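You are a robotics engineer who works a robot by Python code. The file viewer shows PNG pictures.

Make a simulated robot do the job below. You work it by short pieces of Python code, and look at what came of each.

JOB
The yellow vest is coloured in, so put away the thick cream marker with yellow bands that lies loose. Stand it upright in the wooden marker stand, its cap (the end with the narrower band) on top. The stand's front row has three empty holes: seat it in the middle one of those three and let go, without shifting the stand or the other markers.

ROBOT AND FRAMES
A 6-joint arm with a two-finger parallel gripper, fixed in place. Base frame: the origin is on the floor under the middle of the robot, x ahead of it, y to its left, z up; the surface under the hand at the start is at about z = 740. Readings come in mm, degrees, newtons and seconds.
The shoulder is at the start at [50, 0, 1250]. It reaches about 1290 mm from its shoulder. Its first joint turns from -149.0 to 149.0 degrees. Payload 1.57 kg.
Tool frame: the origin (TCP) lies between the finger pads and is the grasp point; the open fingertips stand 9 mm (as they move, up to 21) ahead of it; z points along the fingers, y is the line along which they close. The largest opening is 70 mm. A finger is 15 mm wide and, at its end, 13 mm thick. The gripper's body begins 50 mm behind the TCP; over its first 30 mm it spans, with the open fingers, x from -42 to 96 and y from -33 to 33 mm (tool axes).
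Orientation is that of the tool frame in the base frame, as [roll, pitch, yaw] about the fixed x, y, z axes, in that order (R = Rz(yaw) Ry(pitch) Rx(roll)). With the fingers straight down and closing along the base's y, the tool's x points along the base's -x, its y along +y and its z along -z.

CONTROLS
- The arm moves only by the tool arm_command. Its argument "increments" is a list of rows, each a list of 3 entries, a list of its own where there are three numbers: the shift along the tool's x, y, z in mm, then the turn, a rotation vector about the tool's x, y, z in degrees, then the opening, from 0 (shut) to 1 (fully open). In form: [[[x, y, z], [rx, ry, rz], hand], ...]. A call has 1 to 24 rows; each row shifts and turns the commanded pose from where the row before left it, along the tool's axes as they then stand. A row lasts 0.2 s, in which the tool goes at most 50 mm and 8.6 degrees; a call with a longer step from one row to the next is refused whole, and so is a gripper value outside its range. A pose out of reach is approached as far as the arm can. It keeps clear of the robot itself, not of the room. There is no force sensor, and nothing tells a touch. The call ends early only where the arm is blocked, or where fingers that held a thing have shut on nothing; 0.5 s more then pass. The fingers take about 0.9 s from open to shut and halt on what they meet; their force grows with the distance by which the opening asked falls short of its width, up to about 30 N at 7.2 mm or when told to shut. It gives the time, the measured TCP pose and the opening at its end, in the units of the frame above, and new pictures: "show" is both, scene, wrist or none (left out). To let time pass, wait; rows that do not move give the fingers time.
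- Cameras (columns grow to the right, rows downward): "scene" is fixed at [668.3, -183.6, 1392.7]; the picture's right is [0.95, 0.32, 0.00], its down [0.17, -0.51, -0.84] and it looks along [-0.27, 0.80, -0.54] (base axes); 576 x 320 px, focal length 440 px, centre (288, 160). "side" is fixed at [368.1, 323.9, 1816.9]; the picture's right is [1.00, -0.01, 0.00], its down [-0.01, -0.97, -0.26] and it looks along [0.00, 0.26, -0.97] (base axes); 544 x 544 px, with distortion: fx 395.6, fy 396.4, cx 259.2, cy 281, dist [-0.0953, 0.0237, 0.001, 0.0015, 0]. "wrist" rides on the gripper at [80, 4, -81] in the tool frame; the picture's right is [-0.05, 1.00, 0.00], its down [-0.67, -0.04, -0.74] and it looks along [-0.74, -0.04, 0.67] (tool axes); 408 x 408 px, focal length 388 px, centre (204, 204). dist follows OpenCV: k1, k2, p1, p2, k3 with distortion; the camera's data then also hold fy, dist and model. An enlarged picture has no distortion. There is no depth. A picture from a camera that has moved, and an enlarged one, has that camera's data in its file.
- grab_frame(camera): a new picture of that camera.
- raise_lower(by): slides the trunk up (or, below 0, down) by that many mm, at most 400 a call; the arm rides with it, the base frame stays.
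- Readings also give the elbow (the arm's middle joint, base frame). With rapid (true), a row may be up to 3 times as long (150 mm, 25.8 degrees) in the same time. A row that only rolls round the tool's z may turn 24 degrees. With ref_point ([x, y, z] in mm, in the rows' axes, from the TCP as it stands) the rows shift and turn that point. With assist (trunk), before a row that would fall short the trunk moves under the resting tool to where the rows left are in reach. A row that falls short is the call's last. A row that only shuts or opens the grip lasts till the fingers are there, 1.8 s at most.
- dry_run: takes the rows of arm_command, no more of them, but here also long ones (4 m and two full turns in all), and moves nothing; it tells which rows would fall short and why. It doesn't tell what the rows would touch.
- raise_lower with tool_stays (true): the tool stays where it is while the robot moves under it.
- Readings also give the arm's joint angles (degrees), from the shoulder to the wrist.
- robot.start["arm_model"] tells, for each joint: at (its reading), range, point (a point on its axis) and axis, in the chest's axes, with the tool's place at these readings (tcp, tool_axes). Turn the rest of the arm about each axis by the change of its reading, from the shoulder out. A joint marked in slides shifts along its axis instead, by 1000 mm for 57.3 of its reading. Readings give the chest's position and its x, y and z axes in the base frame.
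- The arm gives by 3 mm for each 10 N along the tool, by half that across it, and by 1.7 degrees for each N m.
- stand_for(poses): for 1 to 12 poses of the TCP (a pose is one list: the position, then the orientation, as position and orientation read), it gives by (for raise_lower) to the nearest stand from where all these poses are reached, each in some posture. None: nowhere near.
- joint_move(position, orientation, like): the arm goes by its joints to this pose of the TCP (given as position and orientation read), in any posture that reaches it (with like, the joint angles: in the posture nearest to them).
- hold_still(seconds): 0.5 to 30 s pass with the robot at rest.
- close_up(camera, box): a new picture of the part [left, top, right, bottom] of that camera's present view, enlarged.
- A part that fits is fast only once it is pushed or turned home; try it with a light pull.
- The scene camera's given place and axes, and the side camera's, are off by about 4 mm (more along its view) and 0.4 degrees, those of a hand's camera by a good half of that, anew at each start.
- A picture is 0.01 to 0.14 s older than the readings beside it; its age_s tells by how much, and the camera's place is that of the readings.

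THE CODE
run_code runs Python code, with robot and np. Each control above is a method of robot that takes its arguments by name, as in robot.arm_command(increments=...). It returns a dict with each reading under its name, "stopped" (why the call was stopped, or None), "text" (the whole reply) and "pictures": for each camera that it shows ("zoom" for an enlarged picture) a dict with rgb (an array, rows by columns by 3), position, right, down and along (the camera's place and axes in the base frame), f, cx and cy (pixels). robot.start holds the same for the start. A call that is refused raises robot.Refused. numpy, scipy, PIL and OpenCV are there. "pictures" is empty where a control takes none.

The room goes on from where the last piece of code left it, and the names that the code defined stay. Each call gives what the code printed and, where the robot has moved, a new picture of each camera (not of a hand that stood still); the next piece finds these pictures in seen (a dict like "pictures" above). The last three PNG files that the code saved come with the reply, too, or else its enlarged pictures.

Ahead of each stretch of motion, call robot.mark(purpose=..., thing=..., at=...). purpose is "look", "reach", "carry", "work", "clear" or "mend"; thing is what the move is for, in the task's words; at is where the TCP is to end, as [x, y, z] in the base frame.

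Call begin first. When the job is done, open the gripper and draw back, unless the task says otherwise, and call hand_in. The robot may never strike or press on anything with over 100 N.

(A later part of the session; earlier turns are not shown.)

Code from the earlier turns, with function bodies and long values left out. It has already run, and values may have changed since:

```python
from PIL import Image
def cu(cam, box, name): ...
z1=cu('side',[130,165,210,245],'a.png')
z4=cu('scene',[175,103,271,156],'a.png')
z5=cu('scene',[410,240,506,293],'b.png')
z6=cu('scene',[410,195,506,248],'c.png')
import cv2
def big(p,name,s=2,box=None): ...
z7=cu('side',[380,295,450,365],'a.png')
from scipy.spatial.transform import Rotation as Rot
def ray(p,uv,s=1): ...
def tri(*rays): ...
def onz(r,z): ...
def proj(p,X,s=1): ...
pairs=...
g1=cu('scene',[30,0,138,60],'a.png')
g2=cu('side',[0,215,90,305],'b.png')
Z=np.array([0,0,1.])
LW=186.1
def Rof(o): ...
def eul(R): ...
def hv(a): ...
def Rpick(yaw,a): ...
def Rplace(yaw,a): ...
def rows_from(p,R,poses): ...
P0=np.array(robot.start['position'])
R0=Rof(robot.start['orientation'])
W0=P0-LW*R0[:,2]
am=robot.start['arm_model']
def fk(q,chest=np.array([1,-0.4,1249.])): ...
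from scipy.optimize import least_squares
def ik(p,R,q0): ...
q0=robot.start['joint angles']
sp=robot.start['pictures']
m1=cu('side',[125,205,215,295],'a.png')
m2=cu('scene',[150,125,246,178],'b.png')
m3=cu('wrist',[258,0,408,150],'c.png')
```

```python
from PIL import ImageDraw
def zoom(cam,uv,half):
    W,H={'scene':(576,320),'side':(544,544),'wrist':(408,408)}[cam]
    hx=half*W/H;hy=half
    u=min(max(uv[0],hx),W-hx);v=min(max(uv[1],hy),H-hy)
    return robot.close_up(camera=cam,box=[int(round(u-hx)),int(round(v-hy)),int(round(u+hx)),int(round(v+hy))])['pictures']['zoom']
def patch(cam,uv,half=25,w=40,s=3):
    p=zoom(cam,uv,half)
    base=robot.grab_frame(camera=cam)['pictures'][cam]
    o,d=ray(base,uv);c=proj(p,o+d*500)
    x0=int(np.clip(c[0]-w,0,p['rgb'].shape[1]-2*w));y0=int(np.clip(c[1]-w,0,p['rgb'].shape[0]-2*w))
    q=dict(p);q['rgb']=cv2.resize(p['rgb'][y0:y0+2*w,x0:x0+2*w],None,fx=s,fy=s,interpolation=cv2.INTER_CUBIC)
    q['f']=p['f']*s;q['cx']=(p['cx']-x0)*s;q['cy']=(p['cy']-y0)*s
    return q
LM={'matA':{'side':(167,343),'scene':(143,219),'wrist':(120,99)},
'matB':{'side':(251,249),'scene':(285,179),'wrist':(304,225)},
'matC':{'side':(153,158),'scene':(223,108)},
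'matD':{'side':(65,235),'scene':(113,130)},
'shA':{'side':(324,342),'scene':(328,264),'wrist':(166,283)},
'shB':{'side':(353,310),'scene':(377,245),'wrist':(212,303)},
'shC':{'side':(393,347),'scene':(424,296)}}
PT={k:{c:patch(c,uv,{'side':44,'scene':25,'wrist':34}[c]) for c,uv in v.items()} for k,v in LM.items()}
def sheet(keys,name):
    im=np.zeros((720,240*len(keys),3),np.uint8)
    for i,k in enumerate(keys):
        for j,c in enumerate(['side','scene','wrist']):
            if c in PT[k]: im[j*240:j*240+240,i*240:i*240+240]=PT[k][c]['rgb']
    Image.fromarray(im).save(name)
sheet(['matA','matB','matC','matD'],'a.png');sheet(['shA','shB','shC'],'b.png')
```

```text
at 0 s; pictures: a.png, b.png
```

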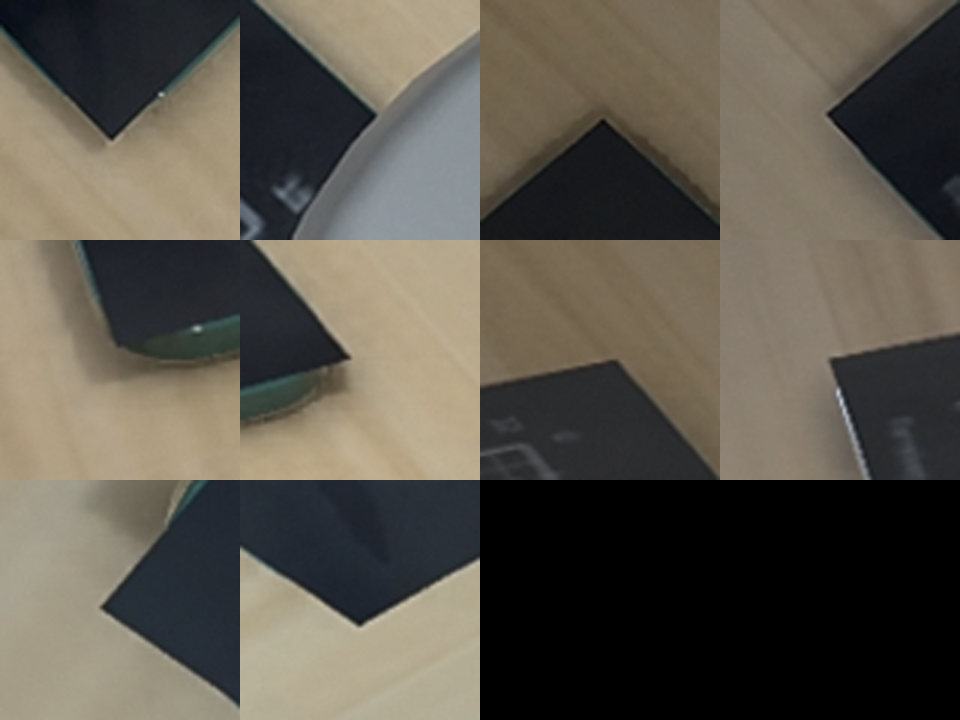

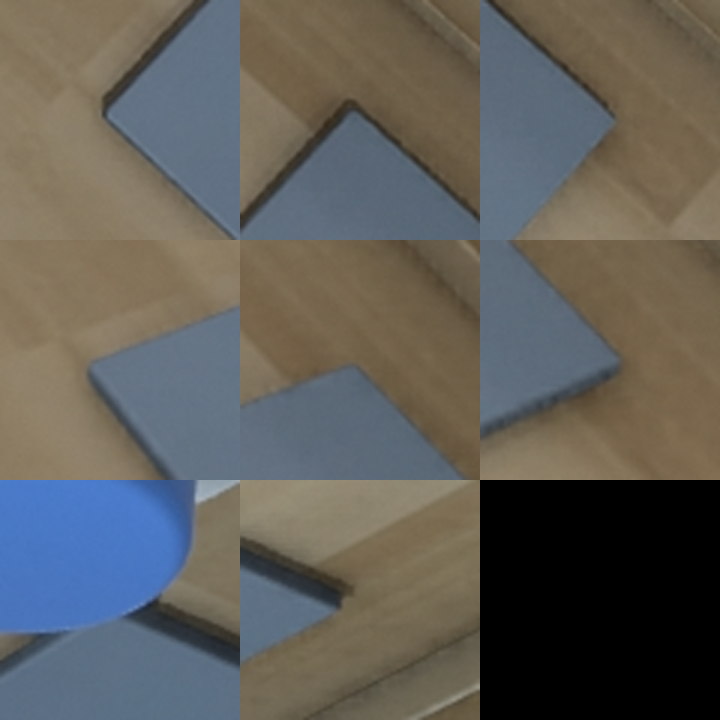

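```python
OBS=[] # (point, cam, pic, uv, scale, sigma px in picture scale)
GRP={}
def add(k,cam,p,uv,s=1,sig=1.5,g=None):
    OBS.append((k,cam,p,np.array(uv,float),s,sig))
    if g: GRP[k]=g
for k,(a,b) in pairs.items():
    add(k,'side',z7,a,2,g=None if k=='corner' else 'stand');add(k,'scene',z5,b,2)
add('grid','side',z1,(302,47),2,g='mat');add('grid','scene',z4,(266,57),1,1.0)
for k,a,b,c in [('yA',(432,603),(448,404),(466,355)),('yB',(627,773),(549,545),(217,573)),('yC',(656,416),(753,339),(634,568)),('yD',(805,545),(835,442),(442,714)),
                ('wA',(130,408),(271,239),None),('wB',(332,561),(376,360),(552,233)),('wC',(344,212),(561,171),None),('wD',(496,328),(645,262),None)]:
    add(k,'side',m1,a,2,2,g='vest');add(k,'scene',m2,b,2,2)
    if c: add(k,'wrist',m3,c,2,2)
for k,v in {'matA':[(111,139),(117,105),(101,127)],'matB':[(138,116),(112,118),(120,146)],'matC':[(124,119),(137,120)],'matD':[(107,114),(110,119)],
            'shA':[(106,116),(89,125)],'shB':[(112,109),(116,125),(102,126)],'shC':[(137,121),(142,122)]}.items():
    for c,uv in zip(['side','scene','wrist'],v): add(k,c,PT[k][c],uv,1,2,g='mat' if k[0]=='m' else 'sheet')
CAMS=['side','scene','wrist']
def corr(p,c6):
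    B=np.column_stack([p['right'],p['down'],p['along']]);U,_,V=np.linalg.svd(B);B=U@V
    B2=B@Rot.from_rotvec(c6[:3],degrees=True).as_matrix()
    q=dict(p);q['position']=np.array(p['position'])+B@c6[3:];q['right'],q['down'],q['along']=B2.T
    return q
def BA(verbose=True):
    global CC,XP
    names=sorted({o[0] for o in OBS});gs=sorted(set(GRP.values()))
    X0=np.array([tri(*[ray(o[2],o[3],o[4]) for o in OBS if o[0]==n])[0] for n in names])
    g0=[np.mean([X0[names.index(n),2] for n in GRP if GRP[n]==g]) for g in gs]
    def f(x):
        C=x[:18].reshape(3,6);G=x[18:18+len(gs)];X=x[18+len(gs):].reshape(-1,3);r=[];cache={}
        for k,c,p,uv,s,sig in OBS:
            if id(p) not in cache: cache[id(p)]=corr(p,C[CAMS.index(c)])
            r+=list((proj(cache[id(p)],X[names.index(k)],s)-uv)/sig)
        for n,g in GRP.items(): r.append((X[names.index(n),2]-G[gs.index(g)])/0.1)
        for i,w in enumerate([1,1,0.55]): r+=list(C[i]/(w*np.array([.25,.25,.25,2.5,2.5,4])))
        return np.array(r)
    s=least_squares(f,np.r_[np.zeros(18),g0,X0.ravel()]);x=s.x
    CC=dict(zip(CAMS,x[:18].reshape(3,6)));XP=dict(zip(names,x[18+len(gs):].reshape(-1,3)))
    cov=np.sqrt(np.diag(np.linalg.inv(s.jac.T@s.jac)))
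    print('rms',np.sqrt(np.mean(s.fun**2)),CC,dict(zip(gs,x[18:18+len(gs)].round(2))),cov[18:18+len(gs)])
    res=s.fun[:2*len(OBS)].reshape(-1,2)
    for o,e in zip(OBS,res):
        if np.linalg.norm(e)>2: print('outlier',o[0],o[1],e)
    if verbose:
        for i,n in enumerate(names): print(n,XP[n],cov[18+len(gs)+3*i:21+len(gs)+3*i])
BA()
def cr(cam,p,uv,s=1): return ray(corr(p,CC[cam]),uv,s)
print('cap end',*tri(cr('side',z1,(231,648),2),cr('scene',z4,(117,174))))
print('tail end',*tri(cr('side',z1,(828,372),2),cr('scene',z4,(412,156))))
print('pink top',*tri(cr('side',z7,(502,333),2),cr('scene',z6,(198,114))))
print('brown top',*tri(cr('side',z7,(803,595),2),cr('scene',z6,(350,238))))
print('pivot+y',*tri(cr('side',g2,(630,405),2),cr('scene',g1,(671,403),2)))
print('pivot-y',*tri(cr('side',g2,(559,914),2),cr('scene',g1,(347,541),2)))
```

```text
rms 4.378446323195563 {'side': array([-0.52, -0.83,  0.25, 18.16, -0.33,  8.17]), 'scene': array([-0.13,  0.6 , -0.42, -9.47,  0.85,  7.39]), 'wrist': array([ 0.42, -0.51, -0.98, -0.06, -0.54, -7.66])} {'mat': np.float64(750.48), 'sheet': np.float64(748.13), 'stand': np.float64(798.61), 'vest': np.float64(748.17)} [1.94 2.03 1.92 1.99]
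outlier yA side [-4.29 -3.6 ]
outlier yA wrist [-2.64  1.94]
outlier yB side [-3.4 -3.6]
outlier yB scene [1.5  1.48]
outlier yB wrist [-2.94  1.22]
outlier yC side [-4.47 -4.42]
outlier yC scene [0.42 1.99]
outlier yC wrist [-2.68  2.92]
outlier yD side [-3.87 -4.45]
outlier yD scene [1.2  2.68]
outlier yD wrist [-2.99  1.71]
outlier wA scene [1.48 2.24]
outlier wB side [-4.33 -3.56]
outlier wB wrist [-2.44  1.76]
outlier wC side [-1.78 -1.16]
outlier wC scene [1.29 3.38]
outlier wD side [-1.73 -1.04]
outlier wD scene [1.26 3.  ]
outlier matA side [-2.41 -3.01]
outlier matB side [30.14 31.18]
outlier matB scene [-13.43 -13.56]
outlier matB wrist [15.24 -7.53]
outlier matC side [-3.19  0.31]
outlier matC scene [3.13 2.17]
outlier matD side [1.62 1.48]
outlier matD scene [-0.99 -3.86]
outlier shA side [-3.85 -2.36]
outlier shA scene [1.96 3.31]
outlier shB side [ -1.8  -10.57]
outlier shB scene [ 1.42 -2.68]
outlier shB wrist [-10.57   1.67]
outlier shC side [-0.48 -3.32]
outlier shC scene [-0.45  2.85]
b8_BR [830.77 431.51 798.58] [2.73 1.84 1.92]
b8_FR [819.7  420.39 798.58] [2.69 1.83 1.92]
corner [847.49 435.86 797.39] [2.78 1.88 1.98]
grid [ 51.66 966.12 750.49] [1.98 2.37 1.94]
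h4_BL [710.42 504.93 798.64] [2.41 1.76 1.92]
h4_BR [723.94 491.5  798.63] [2.44 1.76 1.92]
h4_FL [699.22 493.8  798.64] [2.37 1.74 1.92]
h4_FR [712.89 480.26 798.62] [2.41 1.74 1.92]
h6_BL [751.98 463.21 798.64] [2.51 1.77 1.92]
h6_BR [765.59 449.63 798.61] [2.54 1.78 1.92]
h6_FL [740.88 451.89 798.62] [2.47 1.76 1.92]
h6_FR [754.62 438.49 798.61] [2.5  1.77 1.92]
h8_BL [793.75 421.36 798.6 ] [2.61 1.8  1.92]
h8_FL [782.77 410.4  798.58] [2.58 1.79 1.92]
matA [121.74 434.08 750.37] [1.51 1.41 1.93]
matB [364.34 687.2  750.61] [1.83 1.73 1.94]
matC [  51.75 1000.73  750.52] [2.02 2.48 1.94]
matD [-199.39  755.03  750.4 ] [2.08 1.92 1.94]
shA [541.52 434.03 748.25] [2.   1.62 2.03]
shB [627.3  522.55 747.91] [2.24 1.75 2.03]
shC [731.45 415.97 748.23] [2.46 1.78 2.03]
wA [ 15.82 738.13 748.2 ] [1.77 1.82 1.99]
wB [ 65.87 699.54 748.14] [1.66 1.68 1.99]
wC [ 65.19 788.67 748.22] [1.78 1.92 1.99]
wD [104.06 757.36 748.21] [1.74 1.85 1.99]
yA [ 90.57 688.43 748.14] [1.65 1.66 1.99]
yB [139.61 644.96 748.16] [1.63 1.6  1.99]
yC [142.6  735.53 748.14] [1.69 1.77 1.99]
yD [180.08 701.75 748.17] [1.68 1.71 1.99]
cap end [ 45.71 813.91 757.39] [1.03, 1.03]
tail end [175.7  876.89 758.95] [0.92, 0.92]
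pink top [733.   472.01 899.48] [1.13, 1.13]
brown top [774.46 430.58 899.27] [1.19, 1.19]
pivot+y [ -38.39  589.29 1091.65] [3.55, 3.55]
pivot-y [ -38.66  497.61 1091.69] [2.9, 2.9]
at 0 s; pictures: none, as the robot has not moved
```

```python
OBS=[o for o in OBS if not(o[0]=='matB' and o[1]=='side')]
BA()
def rep():
    print('cap end',*tri(cr('side',z1,(231,648),2),cr('scene',z4,(117,174))))
    print('tail end',*tri(cr('side',z1,(828,372),2),cr('scene',z4,(412,156))))
    print('pink top',*tri(cr('side',z7,(502,333),2),cr('scene',z6,(198,114))))
    print('brown top',*tri(cr('side',z7,(803,595),2),cr('scene',z6,(350,238))))
    print('grey top',*tri(cr('side',z7,(782,310),2),cr('scene',z6,(360,141))))
    print('pivot+y',*tri(cr('side',g2,(630,405),2),cr('scene',g1,(671,403),2)))
    print('pivot-y',*tri(cr('side',g2,(559,914),2),cr('scene',g1,(347,541),2)))
rep()
```

```text
rms 0.4137132214300368 {'side': array([-0.04,  0.25,  0.02,  2.59,  0.32,  0.98]), 'scene': array([-0.22,  0.62, -0.3 ,  0.2 , -1.64,  1.77]), 'wrist': array([ 0.22,  0.01, -0.08, -0.4 , -0.58, -1.01])} {'mat': np.float64(747.57), 'sheet': np.float64(744.24), 'stand': np.float64(793.38), 'vest': np.float64(747.71)} [1.94 2.03 1.93 1.98]
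b8_BR [844.27 439.28 793.37] [2.78 1.87 1.93]
b8_FR [832.93 427.96 793.38] [2.74 1.85 1.93]
corner [861.25 443.56 792.51] [2.83 1.9  1.98]
grid [ 55.12 977.99 747.57] [1.99 2.42 1.94]
h4_BL [721.64 514.05 793.39] [2.45 1.79 1.93]
h4_BR [735.4  500.37 793.39] [2.49 1.79 1.93]
h4_FL [710.19 502.71 793.39] [2.42 1.77 1.93]
h4_FR [724.11 488.93 793.38] [2.45 1.77 1.93]
h6_BL [763.94 471.56 793.4 ] [2.55 1.8  1.93]
h6_BR [777.8  457.73 793.39] [2.59 1.81 1.93]
h6_FL [752.59 460.04 793.39] [2.52 1.78 1.93]
h6_FR [766.58 446.39 793.38] [2.55 1.79 1.93]
h8_BL [806.45 428.95 793.39] [2.66 1.83 1.93]
h8_FL [795.22 417.79 793.37] [2.62 1.81 1.93]
matA [126.21 440.42 747.56] [1.52 1.42 1.94]
matB [377.61 690.37 747.59] [1.88 1.75 1.94]
matC [  55.59 1013.03  747.58] [2.04 2.53 1.94]
matD [-195.74  763.08  747.57] [2.08 1.94 1.94]
shA [550.02 441.13 744.26] [2.03 1.64 2.03]
shB [637.25 528.5  744.23] [2.27 1.78 2.03]
shC [742.88 422.52 744.24] [2.51 1.8  2.03]
wA [ 20.7  745.77 747.71] [1.77 1.84 1.99]
wB [ 72.08 705.66 747.72] [1.66 1.7  1.99]
wC [ 70.16 796.96 747.72] [1.79 1.95 1.99]
wD [109.15 765.57 747.71] [1.75 1.88 1.99]
yA [ 96.68 694.61 747.71] [1.66 1.68 1.99]
yB [145.44 651.19 747.7 ] [1.64 1.61 1.98]
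yC [149.07 742.05 747.71] [1.71 1.79 1.99]
yD [186.39 708.28 747.72] [1.7  1.73 1.98]
cap end [ 49.22 824.38 753.97] [0.35, 0.35]
tail end [179.46 890.34 753.72] [0.06, 0.06]
pink top [743.79 480.07 895.71] [0.02, 0.02]
brown top [785.9  437.65 895.91] [0.28, 0.28]
grey top [789.14 483.17 895.33] [0.02, 0.02]
pivot+y [ -36.02  594.38 1094.02] [0.27, 0.27]
pivot-y [ -36.39  502.54 1094.1 ] [0.1, 0.1]
at 0 s; pictures: none, as the robot has not moved
```

```python
A=10
cap=np.array([49.2,824.4,754.0]);myaw=26.9;m=hv(myaw)
Rg=Rpick(myaw,A)
Pg=cap+4.5*m-16.8*Rg[:,2];print(Pg)
from scipy.spatial.transform import Slerp
def ease(n):
    t=np.arange(1,n+1)/n;return t*t*(3-2*t)
def level_path(p,R,xy,Q,h0,h1,n):
    Wa=p-LW*R[:,2];Wb=np.r_[np.array(xy)[:2]-LW*Q[:2,2],Wa[2]]
    sl=Slerp([0,1],Rot.from_matrix([R,Q]));out=[]
    for s in ease(n):
        M=sl(s).as_matrix();out.append((Wa+(Wb-Wa)*s+LW*M[:,2],M,h0+(h1-h0)*s))
    return out
path=level_path(P0,R0,Pg,Rg,1,0.5,10)
rows=rows_from(P0,R0,path)
t=robot.dry_run(increments=rows)['text'];print(t)
if t.startswith('every'):
    robot.mark(purpose='reach',thing='thick cream marker with yellow bands',at=Pg.tolist())
    r=robot.arm_command(increments=rows,show='wrist');print(r['text'],path[-1][0],eul(Rg))
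    rA=r
    if r['stopped'] is None:
        r=robot.raise_lower(by=float(Pg[2]+30-r['position'][2]));print(r['text'])
```

```text
[ 50.61 825.12 770.54]
every row is in reach
time: 2.5
position: [50.7, 825.8, 1066.5]
orientation: [179.9, 9.9, -153.1]
opening: 36.0
joint angles: [-91.9, 0.0, 9.5, 9.5, -8.8, -85.6, 65.3]
elbow: [28.3, 710.1, 1251.9]
joints allow a turn about the tool's z of: [100.0, -230.0]
trunk travel left (down, up): [-745.0, 225.0]
chest position: [1.0, -0.5, 1249.3]
chest axes: [[1.0, 0.0, 0.0001], [0.0, 1.0, 0.0], [-0.0001, 0.0, 1.0]] [  50.61  825.12 1065.33] [-180.    10.  -153.1]
time: 6.0
position: [48.6, 825.4, 800.1]
orientation: [179.9, 10.0, -153.1]
opening: 36.0
joint angles: [-92.0, 0.0, 9.5, 9.5, -9.0, -85.6, 65.5]
elbow: [24.6, 707.3, 982.2]
trunk travel left (down, up): [-479.0, 491.0]
chest position: [0.1, 0.0, 983.7]
chest axes: [[1.0, 0.0, 0.0001], [0.0, 1.0, 0.0], [-0.0001, 0.0, 1.0]]
at 6 s; pictures: scene, wrist, side
```

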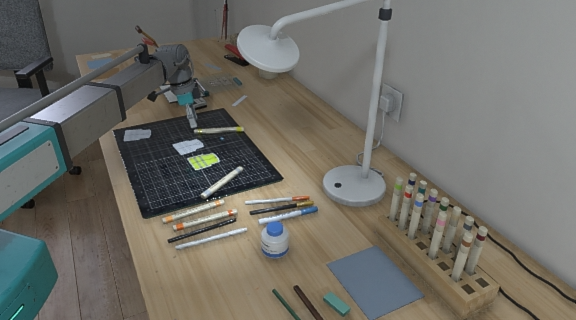

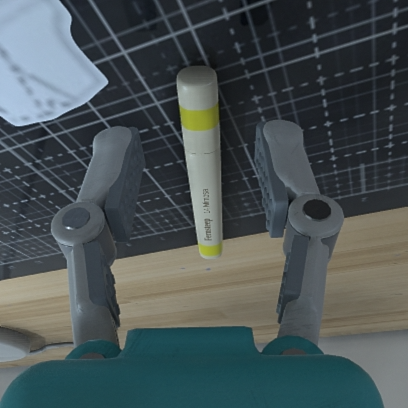

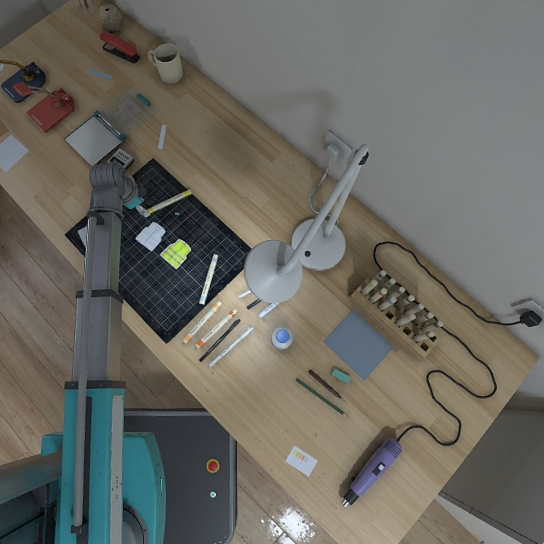

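```python
rB=r
w1=cu('wrist',[60,30,340,310],'a.png');big(w1,'a.png',2.5)
s1=cu('scene',[150,92,246,145],'b.png');big(s1,'b.png')
d1=cu('side',[110,170,200,260],'c.png');big(d1,'c.png')
```

```text
a.png (408, 408, 3) {'position': array([-34.7, 788.4, 865.1]), 'right': array([-0.41,  0.91,  0.01]), 'down': array([0.49, 0.2 , 0.85]), 'along': array([ 0.77,  0.35, -0.53]), 'f': 564.7, 'cx': 209.8, 'cy': 253.5, 'age_s': 0.042}
b.png (320, 576, 3) {'position': array([ 668.3, -183.6, 1392.7]), 'right': array([0.95, 0.32, 0.  ]), 'down': array([ 0.17, -0.51, -0.84]), 'along': array([-0.27,  0.8 , -0.54]), 'f': 2637.6, 'cx': 828.0, 'cy': 409.0, 'age_s': 0.074}
c.png (544, 544, 3) {'position': array([ 368.1,  323.9, 1816.9]), 'right': array([ 1.  , -0.01,  0.  ]), 'down': array([-0.01, -0.97, -0.26]), 'along': array([ 0.  ,  0.26, -0.97]), 'f': 2304.5, 'cx': 889.7, 'cy': 663.7, 'age_s': 0.104}
at 6 s; pictures: a.png, b.png, c.png
```

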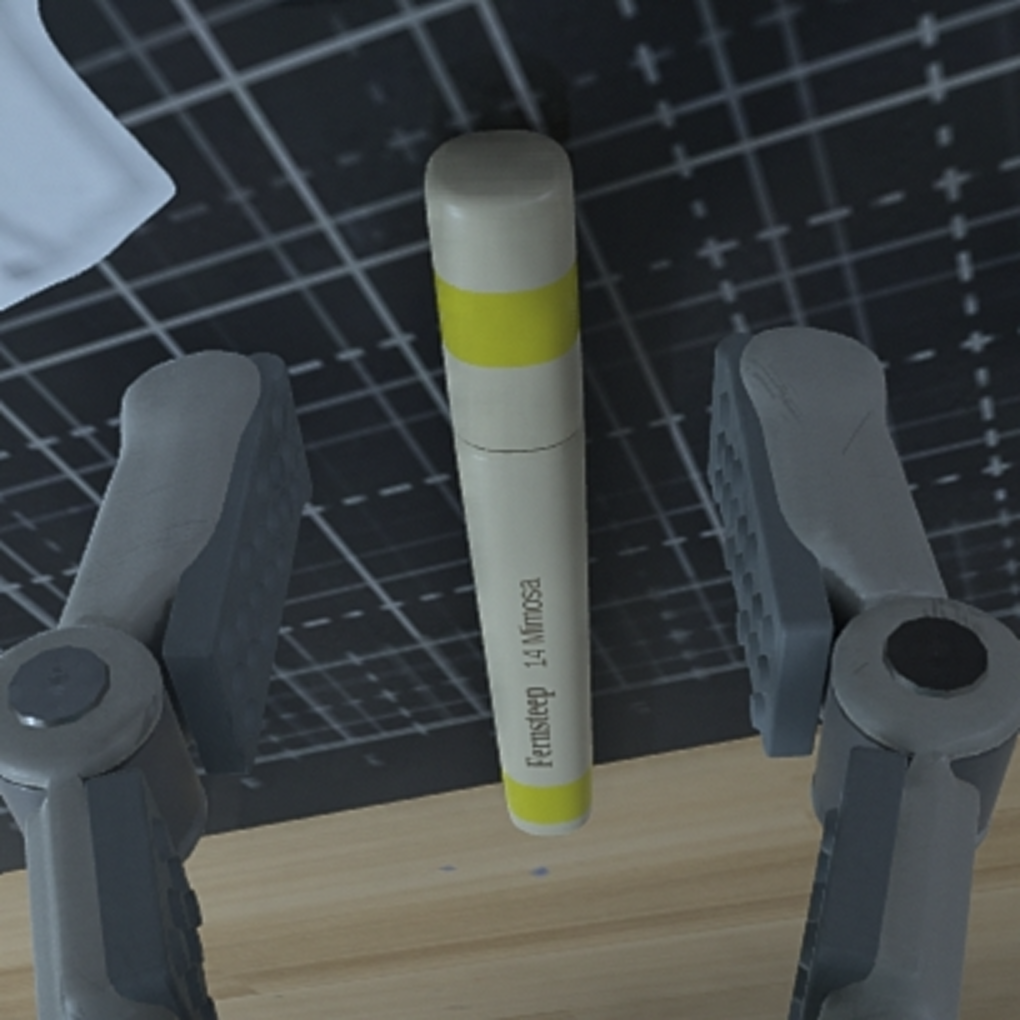

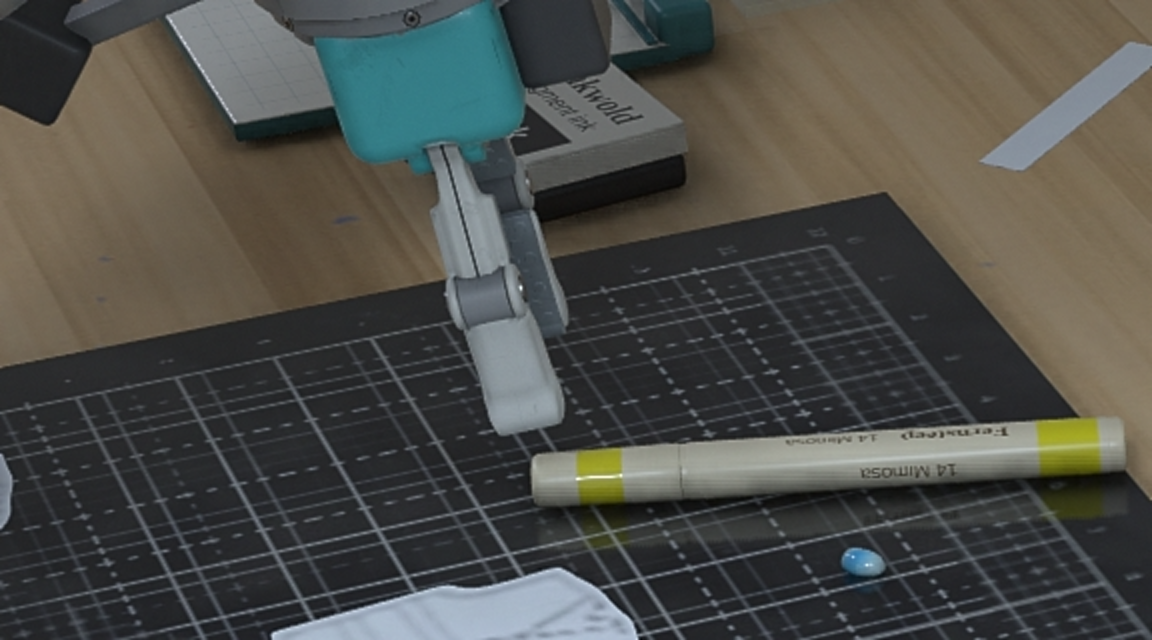

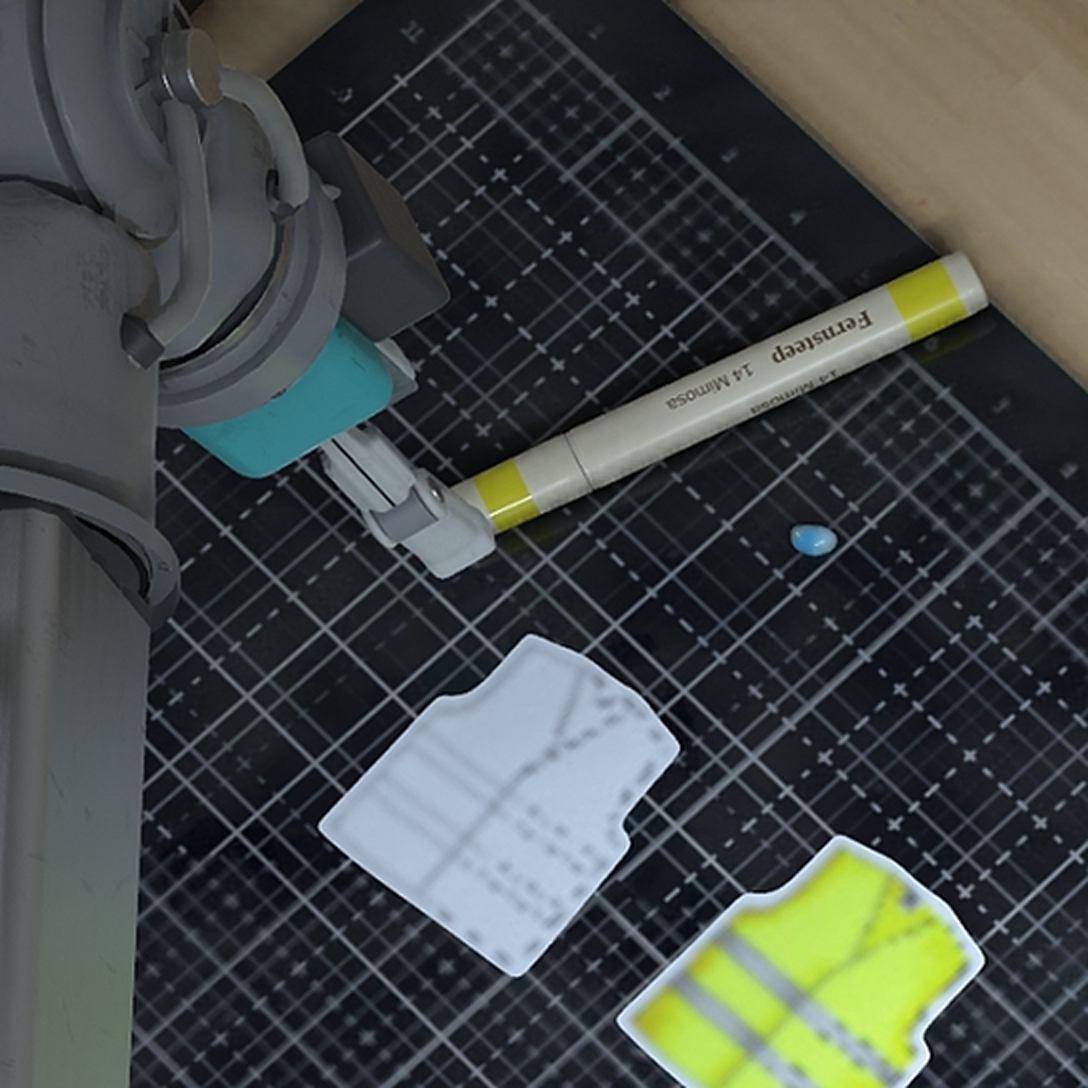

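```python
wB=seen['wrist']
print('pred wC',proj(corr(w1,CC['wrist']),XP['wC'],2.5),'pred wD',proj(corr(wB,CC['wrist']),XP['wD']),'cap',proj(corr(w1,CC['wrist']),cap,2.5),'tail',proj(corr(w1,CC['wrist']),cap+146*m+6*Z,2.5))
add('wC','wrist',w1,(177,190),2.5,3)
add('cap','wrist',w1,(499,168),2.5,3);add('cap','side',z1,(231,648),2,3);add('cap','scene',z4,(117,174),1,1.5)
BA(False);print(XP['cap'],XP['wC'])
rep()
PB=np.array(rB['position']);RB=Rof(rB['orientation'])
def tool(X,P,R): return R.T@(X-P)
X,e=tri(cr('side',d1,(437,493),2),cr('scene',s1,(521,291),2));print('pivot',X,e,tool(X,PB,RB))
def on_tool_plane(r_,P,R,ax,val):
    o=R.T@(r_[0]-P);d=R.T@r_[1];return o+d*(val-o[ax])/d[ax]
for uv in [(58,686),(937,654)]: print('piv',on_tool_plane(cr('wrist',w1,uv,2.5),PB,RB,0,9))
for uv in [(280,356),(722,338),(215,351),(795,327)]: print('tip',on_tool_plane(cr('wrist',w1,uv,2.5),PB,RB,0,7.5))
for uv in [(313,495),(708,472)]: print('tipfar',on_tool_plane(cr('wrist',w1,uv,2.5),PB,RB,0,-7.5))
for uv in [(500,435),(562,423)]: print('tip scene',on_tool_plane(cr('scene',s1,uv,2),PB,RB,1,-26))
print('far tip scene',on_tool_plane(cr('scene',s1,(565,334),2),PB,RB,1,18))
print('cap in tool',tool(XP['cap'],PB,RB))
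for a_,b_ in [((426,185),(572,172)),((436,280),(578,268)),((456,437),(584,428)),((504,780),(592,775))]:
    a3=onz(cr('wrist',w1,a_,2.5),754.5);b3=onz(cr('wrist',w1,b_,2.5),754.5);print((a3+b3)/2,np.linalg.norm(a3-b3),tool((a3+b3)/2,PB,RB))
```

```text
pred wC [181.48 193.66] pred wD [ 16.98 126.41] cap [502.85 169.47] tail [554.38 837.44]
rms 0.40966582496864423 {'side': array([-0.05,  0.25,  0.  ,  2.66,  0.49,  1.48]), 'scene': array([-0.22,  0.62, -0.31,  0.25, -1.47,  2.03]), 'wrist': array([ 0.22,  0.  , -0.1 , -0.63, -0.44, -0.65])} {'mat': np.float64(747.59), 'sheet': np.float64(744.27), 'stand': np.float64(793.39), 'vest': np.float64(747.7)} [1.73 1.76 1.69 1.75]
[ 49.52 823.83 754.06] [ 70.33 796.36 747.7 ]
cap end [ 49.43 823.82 753.97] [0.34, 0.34]
tail end [179.58 889.77 753.72] [0.05, 0.05]
pink top [743.68 479.88 895.64] [0.02, 0.02]
brown top [785.78 437.49 895.85] [0.28, 0.28]
grey top [789.   482.99 895.27] [0.02, 0.02]
pivot+y [ -35.76  593.99 1093.82] [0.27, 0.27]
pivot-y [ -36.12  502.21 1093.9 ] [0.1, 0.1]
pivot [ 67.03 799.44 821.03] [0.36, 0.36] [ -8.25 -31.45 -19.85]
piv [  9.   -30.38 -19.78]
piv [  9.    27.37 -19.66]
tip [  7.5  -20.12  17.3 ]
tip [ 7.5  17.03 17.12]
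tip [  7.5  -25.82  18.4 ]
tip [ 7.5  23.22 18.2 ]
tipfar [ -7.5  -19.69  16.37]
tipfar [-7.5  16.55 17.35]
tip scene [  8.49 -26.    18.87]
tip scene [ -6.64 -26.    19.27]
far tip scene [-6.81 18.   17.83]
cap in tool [ 7.89 -1.89 45.36]
[ 50.37 824.18 754.5 ] 14.3151107315439 [ 6.91 -1.97 45.08]
[ 61.5  829.83 754.5 ] 14.988665369875536 [-5.39 -1.97 47.25]
[ 84.32 841.39 754.5 ] 15.463637759371219 [-30.57  -1.99  51.69]
[167.86 883.66 754.5 ] 15.58820077137438 [-122.78   -2.12   67.95]
at 6 s; pictures: none, as the robot has not moved
```

```python
d=2.0*m-0.5*RB[:,1]
r=robot.arm_command(increments=[[(RB.T@d).tolist(),[0,0,0],0.5]]);print(r['position'],r['orientation'],r['stopped'])
r=robot.raise_lower(by=-29.6);print(r['text'])
rC=r
w2=cu('wrist',[100,80,300,280],'a.png');big(w2,'a.png',2.5)
s2=cu('scene',[150,100,246,153],'b.png');big(s2,'b.png')
```

```text
[53.0, 826.5, 799.4] [179.9, 10.0, -153.1] None
time: 7.5
position: [50.8, 825.9, 770.7]
orientation: [179.9, 10.0, -153.1]
opening: 36.0
joint angles: [-91.9, 0.0, 9.5, 9.5, -9.0, -85.6, 65.3]
elbow: [26.5, 712.7, 954.1]
trunk travel left (down, up): [-449.0, 521.0]
chest position: [-0.4, -0.3, 955.2]
chest axes: [[1.0, 0.0, 0.0001], [0.0, 1.0, -0.0001], [-0.0001, 0.0001, 1.0]]
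a.png (408, 408, 3) {'position': array([-33.3, 788. , 835.7]), 'right': array([-0.41,  0.91,  0.01]), 'down': array([0.49, 0.2 , 0.85]), 'along': array([ 0.77,  0.35, -0.53]), 'f': 790.6, 'cx': 212.2, 'cy': 253.0, 'age_s': 0.035}
b.png (320, 576, 3) {'position': array([ 668.3, -183.6, 1392.7]), 'right': array([0.95, 0.32, 0.  ]), 'down': array([ 0.17, -0.51, -0.84]), 'along': array([-0.27,  0.8 , -0.54]), 'f': 2637.6, 'cx': 828.0, 'cy': 361.0, 'age_s': 0.101}
at 8 s; pictures: scene, wrist, side, a.png, b.png
```

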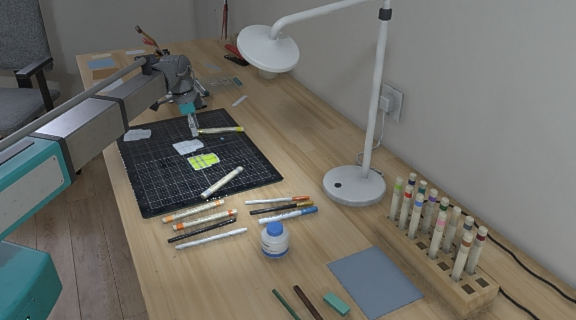

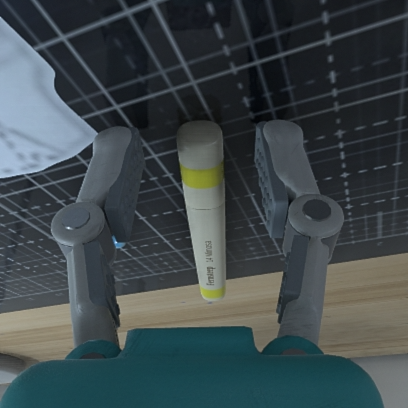

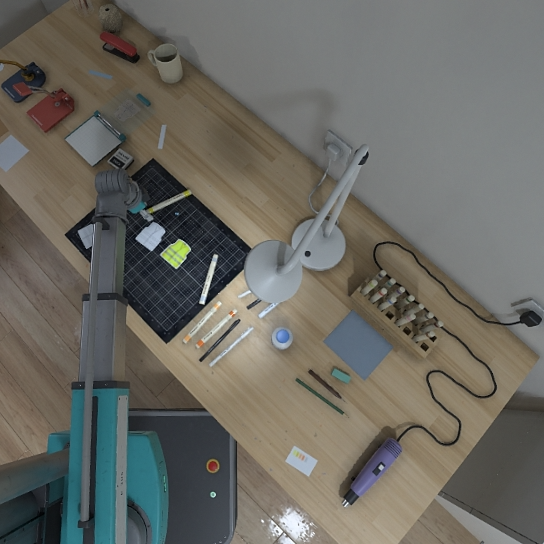

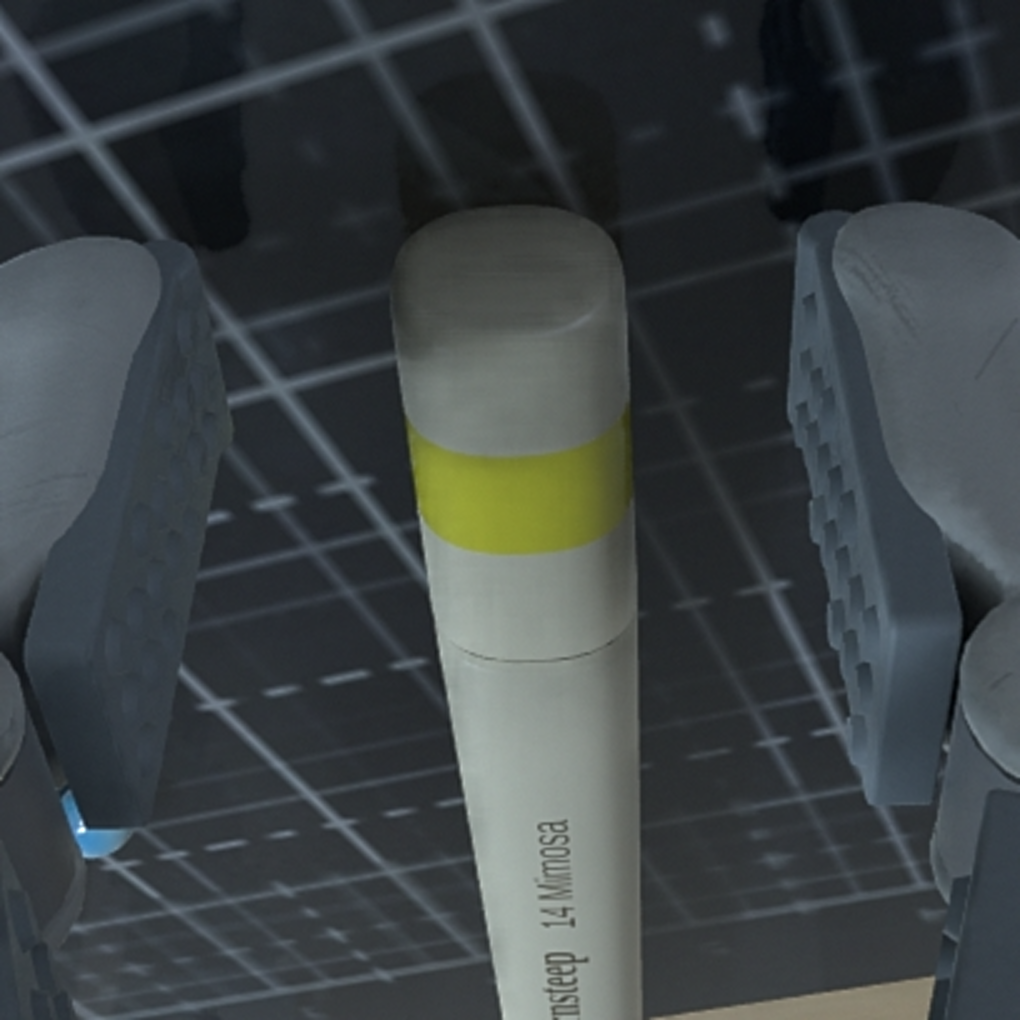

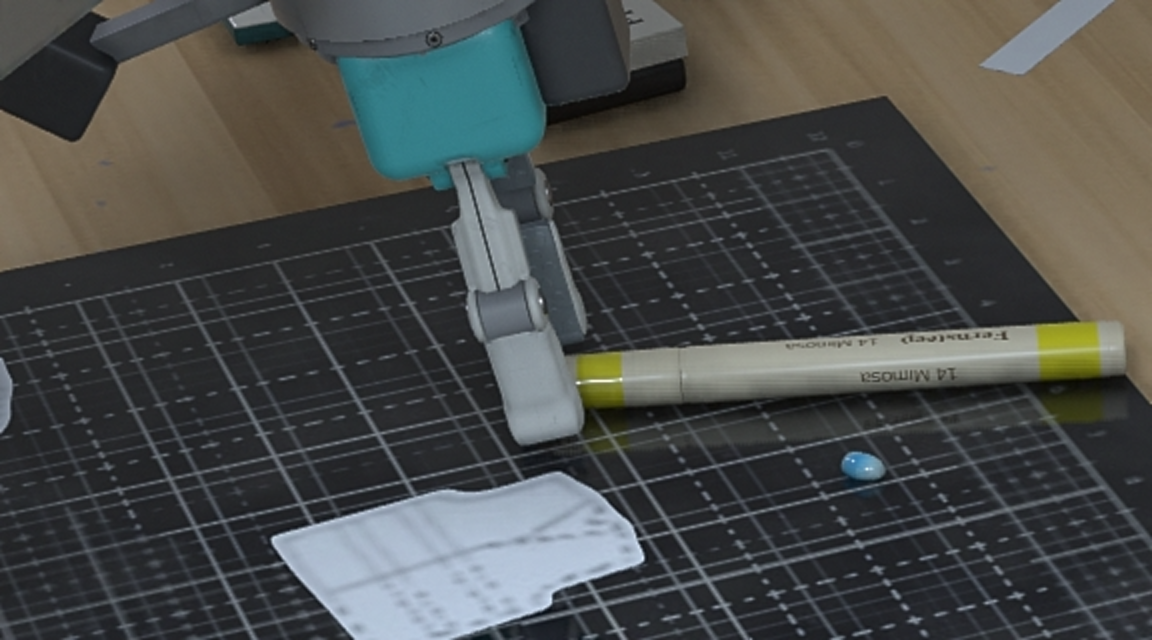

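```python
PC=np.array(rC['position']);RC=Rof(rC['orientation'])
d2=cu('side',[110,170,200,260],'c.png');big(d2,'c.png',4,(150,180,350,380))
print('cap in tool (reading)',tool(XP['cap'],PC,RC))
for z in [15,16,17]: print(on_tool_plane(cr('wrist',w2,(508,270),2.5),PC,RC,2,z))
print('pivot scene',on_tool_plane(cr('scene',s2,(541,301),2),PC,RC,1,-30.9))
for uv in [(520,445),(582,433)]:
    t_=on_tool_plane(cr('scene',s2,uv,2),PC,RC,1,-25.5);print('tip scene',t_,PC+RC@t_)
im=s2['rgb'][140:260,220:340].astype(float);im=(255*(im/255)**0.5).astype(np.uint8)
Image.fromarray(cv2.resize(im,None,fx=7,fy=7,interpolation=cv2.INTER_CUBIC)).save('a.png')
w3=cu('wrist',[90,10,310,230],'b.png');im=w3['rgb'].astype(float);im=np.clip(255*(im/120)**0.7,0,255).astype(np.uint8)
Image.fromarray(cv2.resize(im,None,fx=2,fy=2,interpolation=cv2.INTER_CUBIC)).save('b.png')
```

```text
c.png (544, 544, 3) {'position': array([ 368.1,  323.9, 1816.9]), 'right': array([ 1.  , -0.01,  0.  ]), 'down': array([-0.01, -0.97, -0.26]), 'along': array([ 0.  ,  0.26, -0.97]), 'f': 2304.5, 'cx': 889.7, 'cy': 663.7, 'age_s': 0.064}
cap in tool (reading) [ 4.94 -1.29 16.02]
[ 7.31 -1.26 15.  ]
[ 6.54 -1.31 16.  ]
[ 5.78 -1.36 17.  ]
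pivot scene [ -7.63 -30.9  -20.87]
tip scene [  9.02 -25.5   18.92] [ 57.34 800.66 750.46]
tip scene [ -6.3  -25.5   19.35] [ 70.86 807.52 752.7 ]
b.png (408, 408, 3) {'position': array([-33.3, 788. , 835.7]), 'right': array([-0.41,  0.91,  0.01]), 'down': array([0.49, 0.2 , 0.85]), 'along': array([ 0.77,  0.35, -0.53]), 'f': 718.7, 'cx': 211.4, 'cy': 359.8, 'age_s': 0.035}
at 8 s; pictures: c.png, a.png, b.png
```

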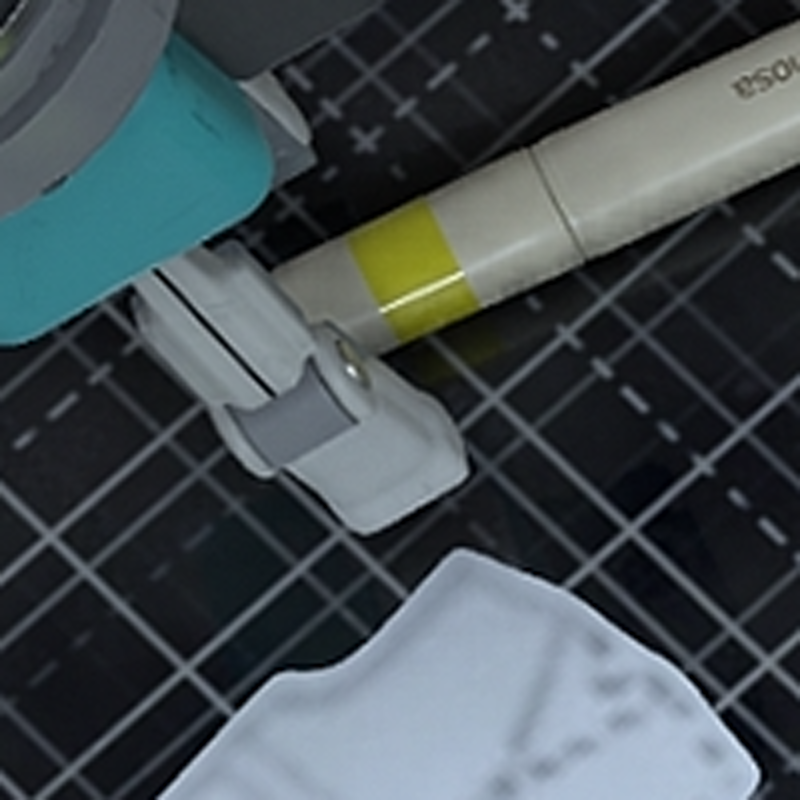

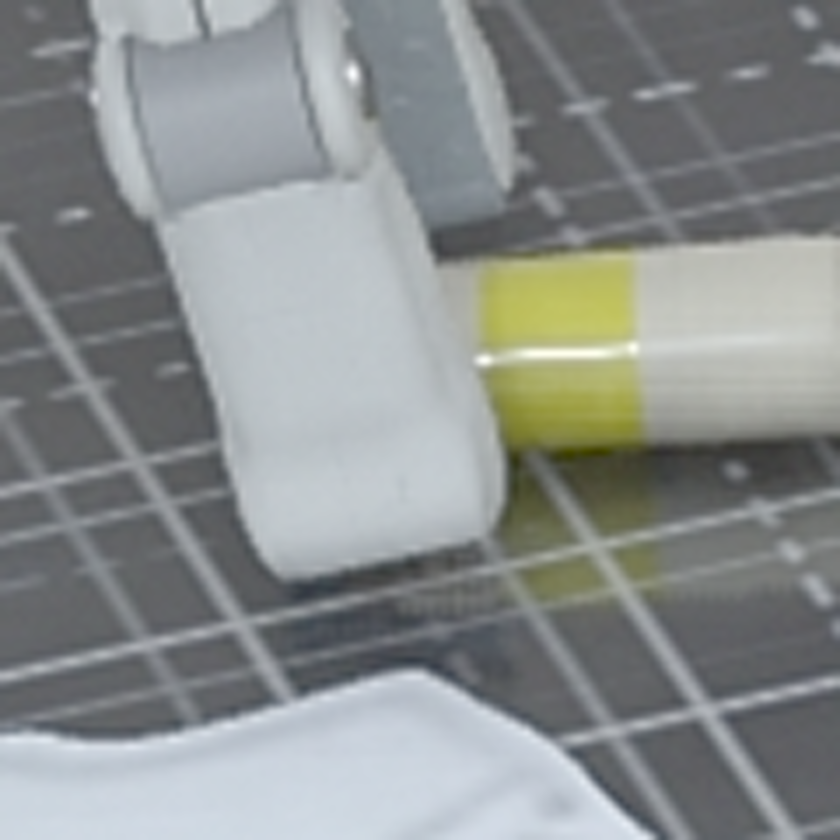

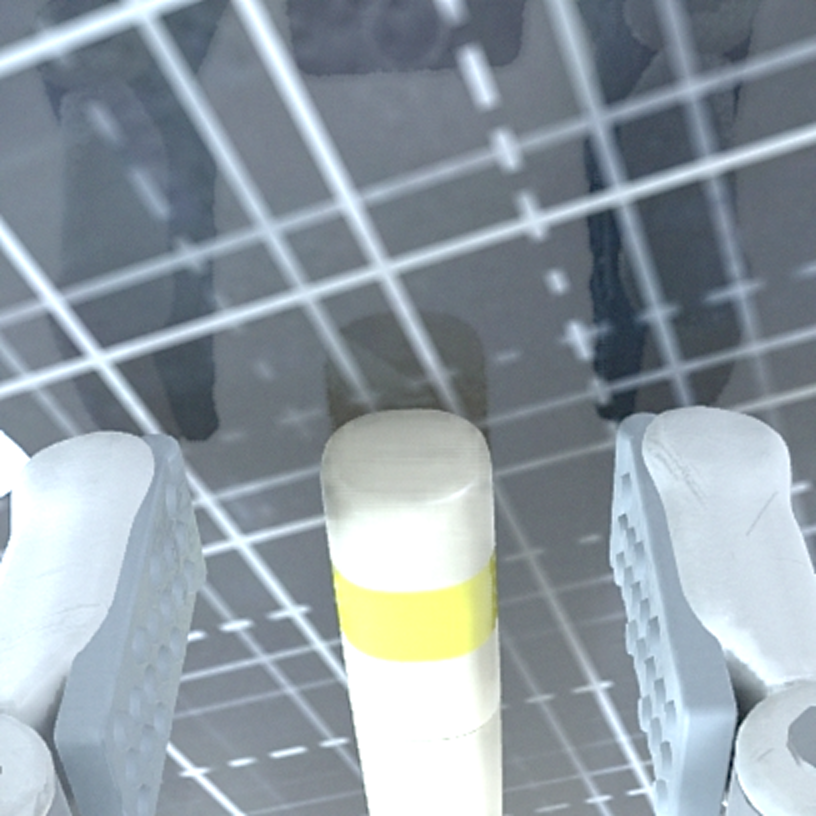

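```python
r=robot.arm_command(increments=[[[0,0,0],[0,0,0],0.0]]);print(r['text'])
rD=r
w4=cu('wrist',[80,90,320,330],'a.png');big(w4,'a.png',2.5)
s3=cu('scene',[150,100,246,153],'b.png');big(s3,'b.png')
```

```text
time: 8.5
position: [50.8, 825.9, 770.8]
orientation: [179.9, 10.0, -153.1]
opening: 14.7
joint angles: [-91.9, 0.0, 9.5, 9.5, -9.0, -85.6, 65.3]
elbow: [30.2, 710.6, 957.7]
joints allow a turn about the tool's z of: [100.0, -230.0]
trunk travel left (down, up): [-449.0, 521.0]
chest position: [-0.4, -0.3, 955.2]
chest axes: [[1.0, 0.0, 0.0001], [0.0, 1.0, -0.0001], [-0.0001, 0.0001, 1.0]]
a.png (408, 408, 3) {'position': array([-33.3, 788. , 835.8]), 'right': array([-0.41,  0.91,  0.01]), 'down': array([0.49, 0.2 , 0.85]), 'along': array([ 0.77,  0.35, -0.53]), 'f': 658.8, 'cx': 210.8, 'cy': 193.8, 'age_s': 0.031}
b.png (320, 576, 3) {'position': array([ 668.3, -183.6, 1392.7]), 'right': array([0.95, 0.32, 0.  ]), 'down': array([ 0.17, -0.51, -0.84]), 'along': array([-0.27,  0.8 , -0.54]), 'f': 2637.6, 'cx': 828.0, 'cy': 361.0, 'age_s': 0.097}
at 9 s; pictures: scene, wrist, side, a.png, b.png
```

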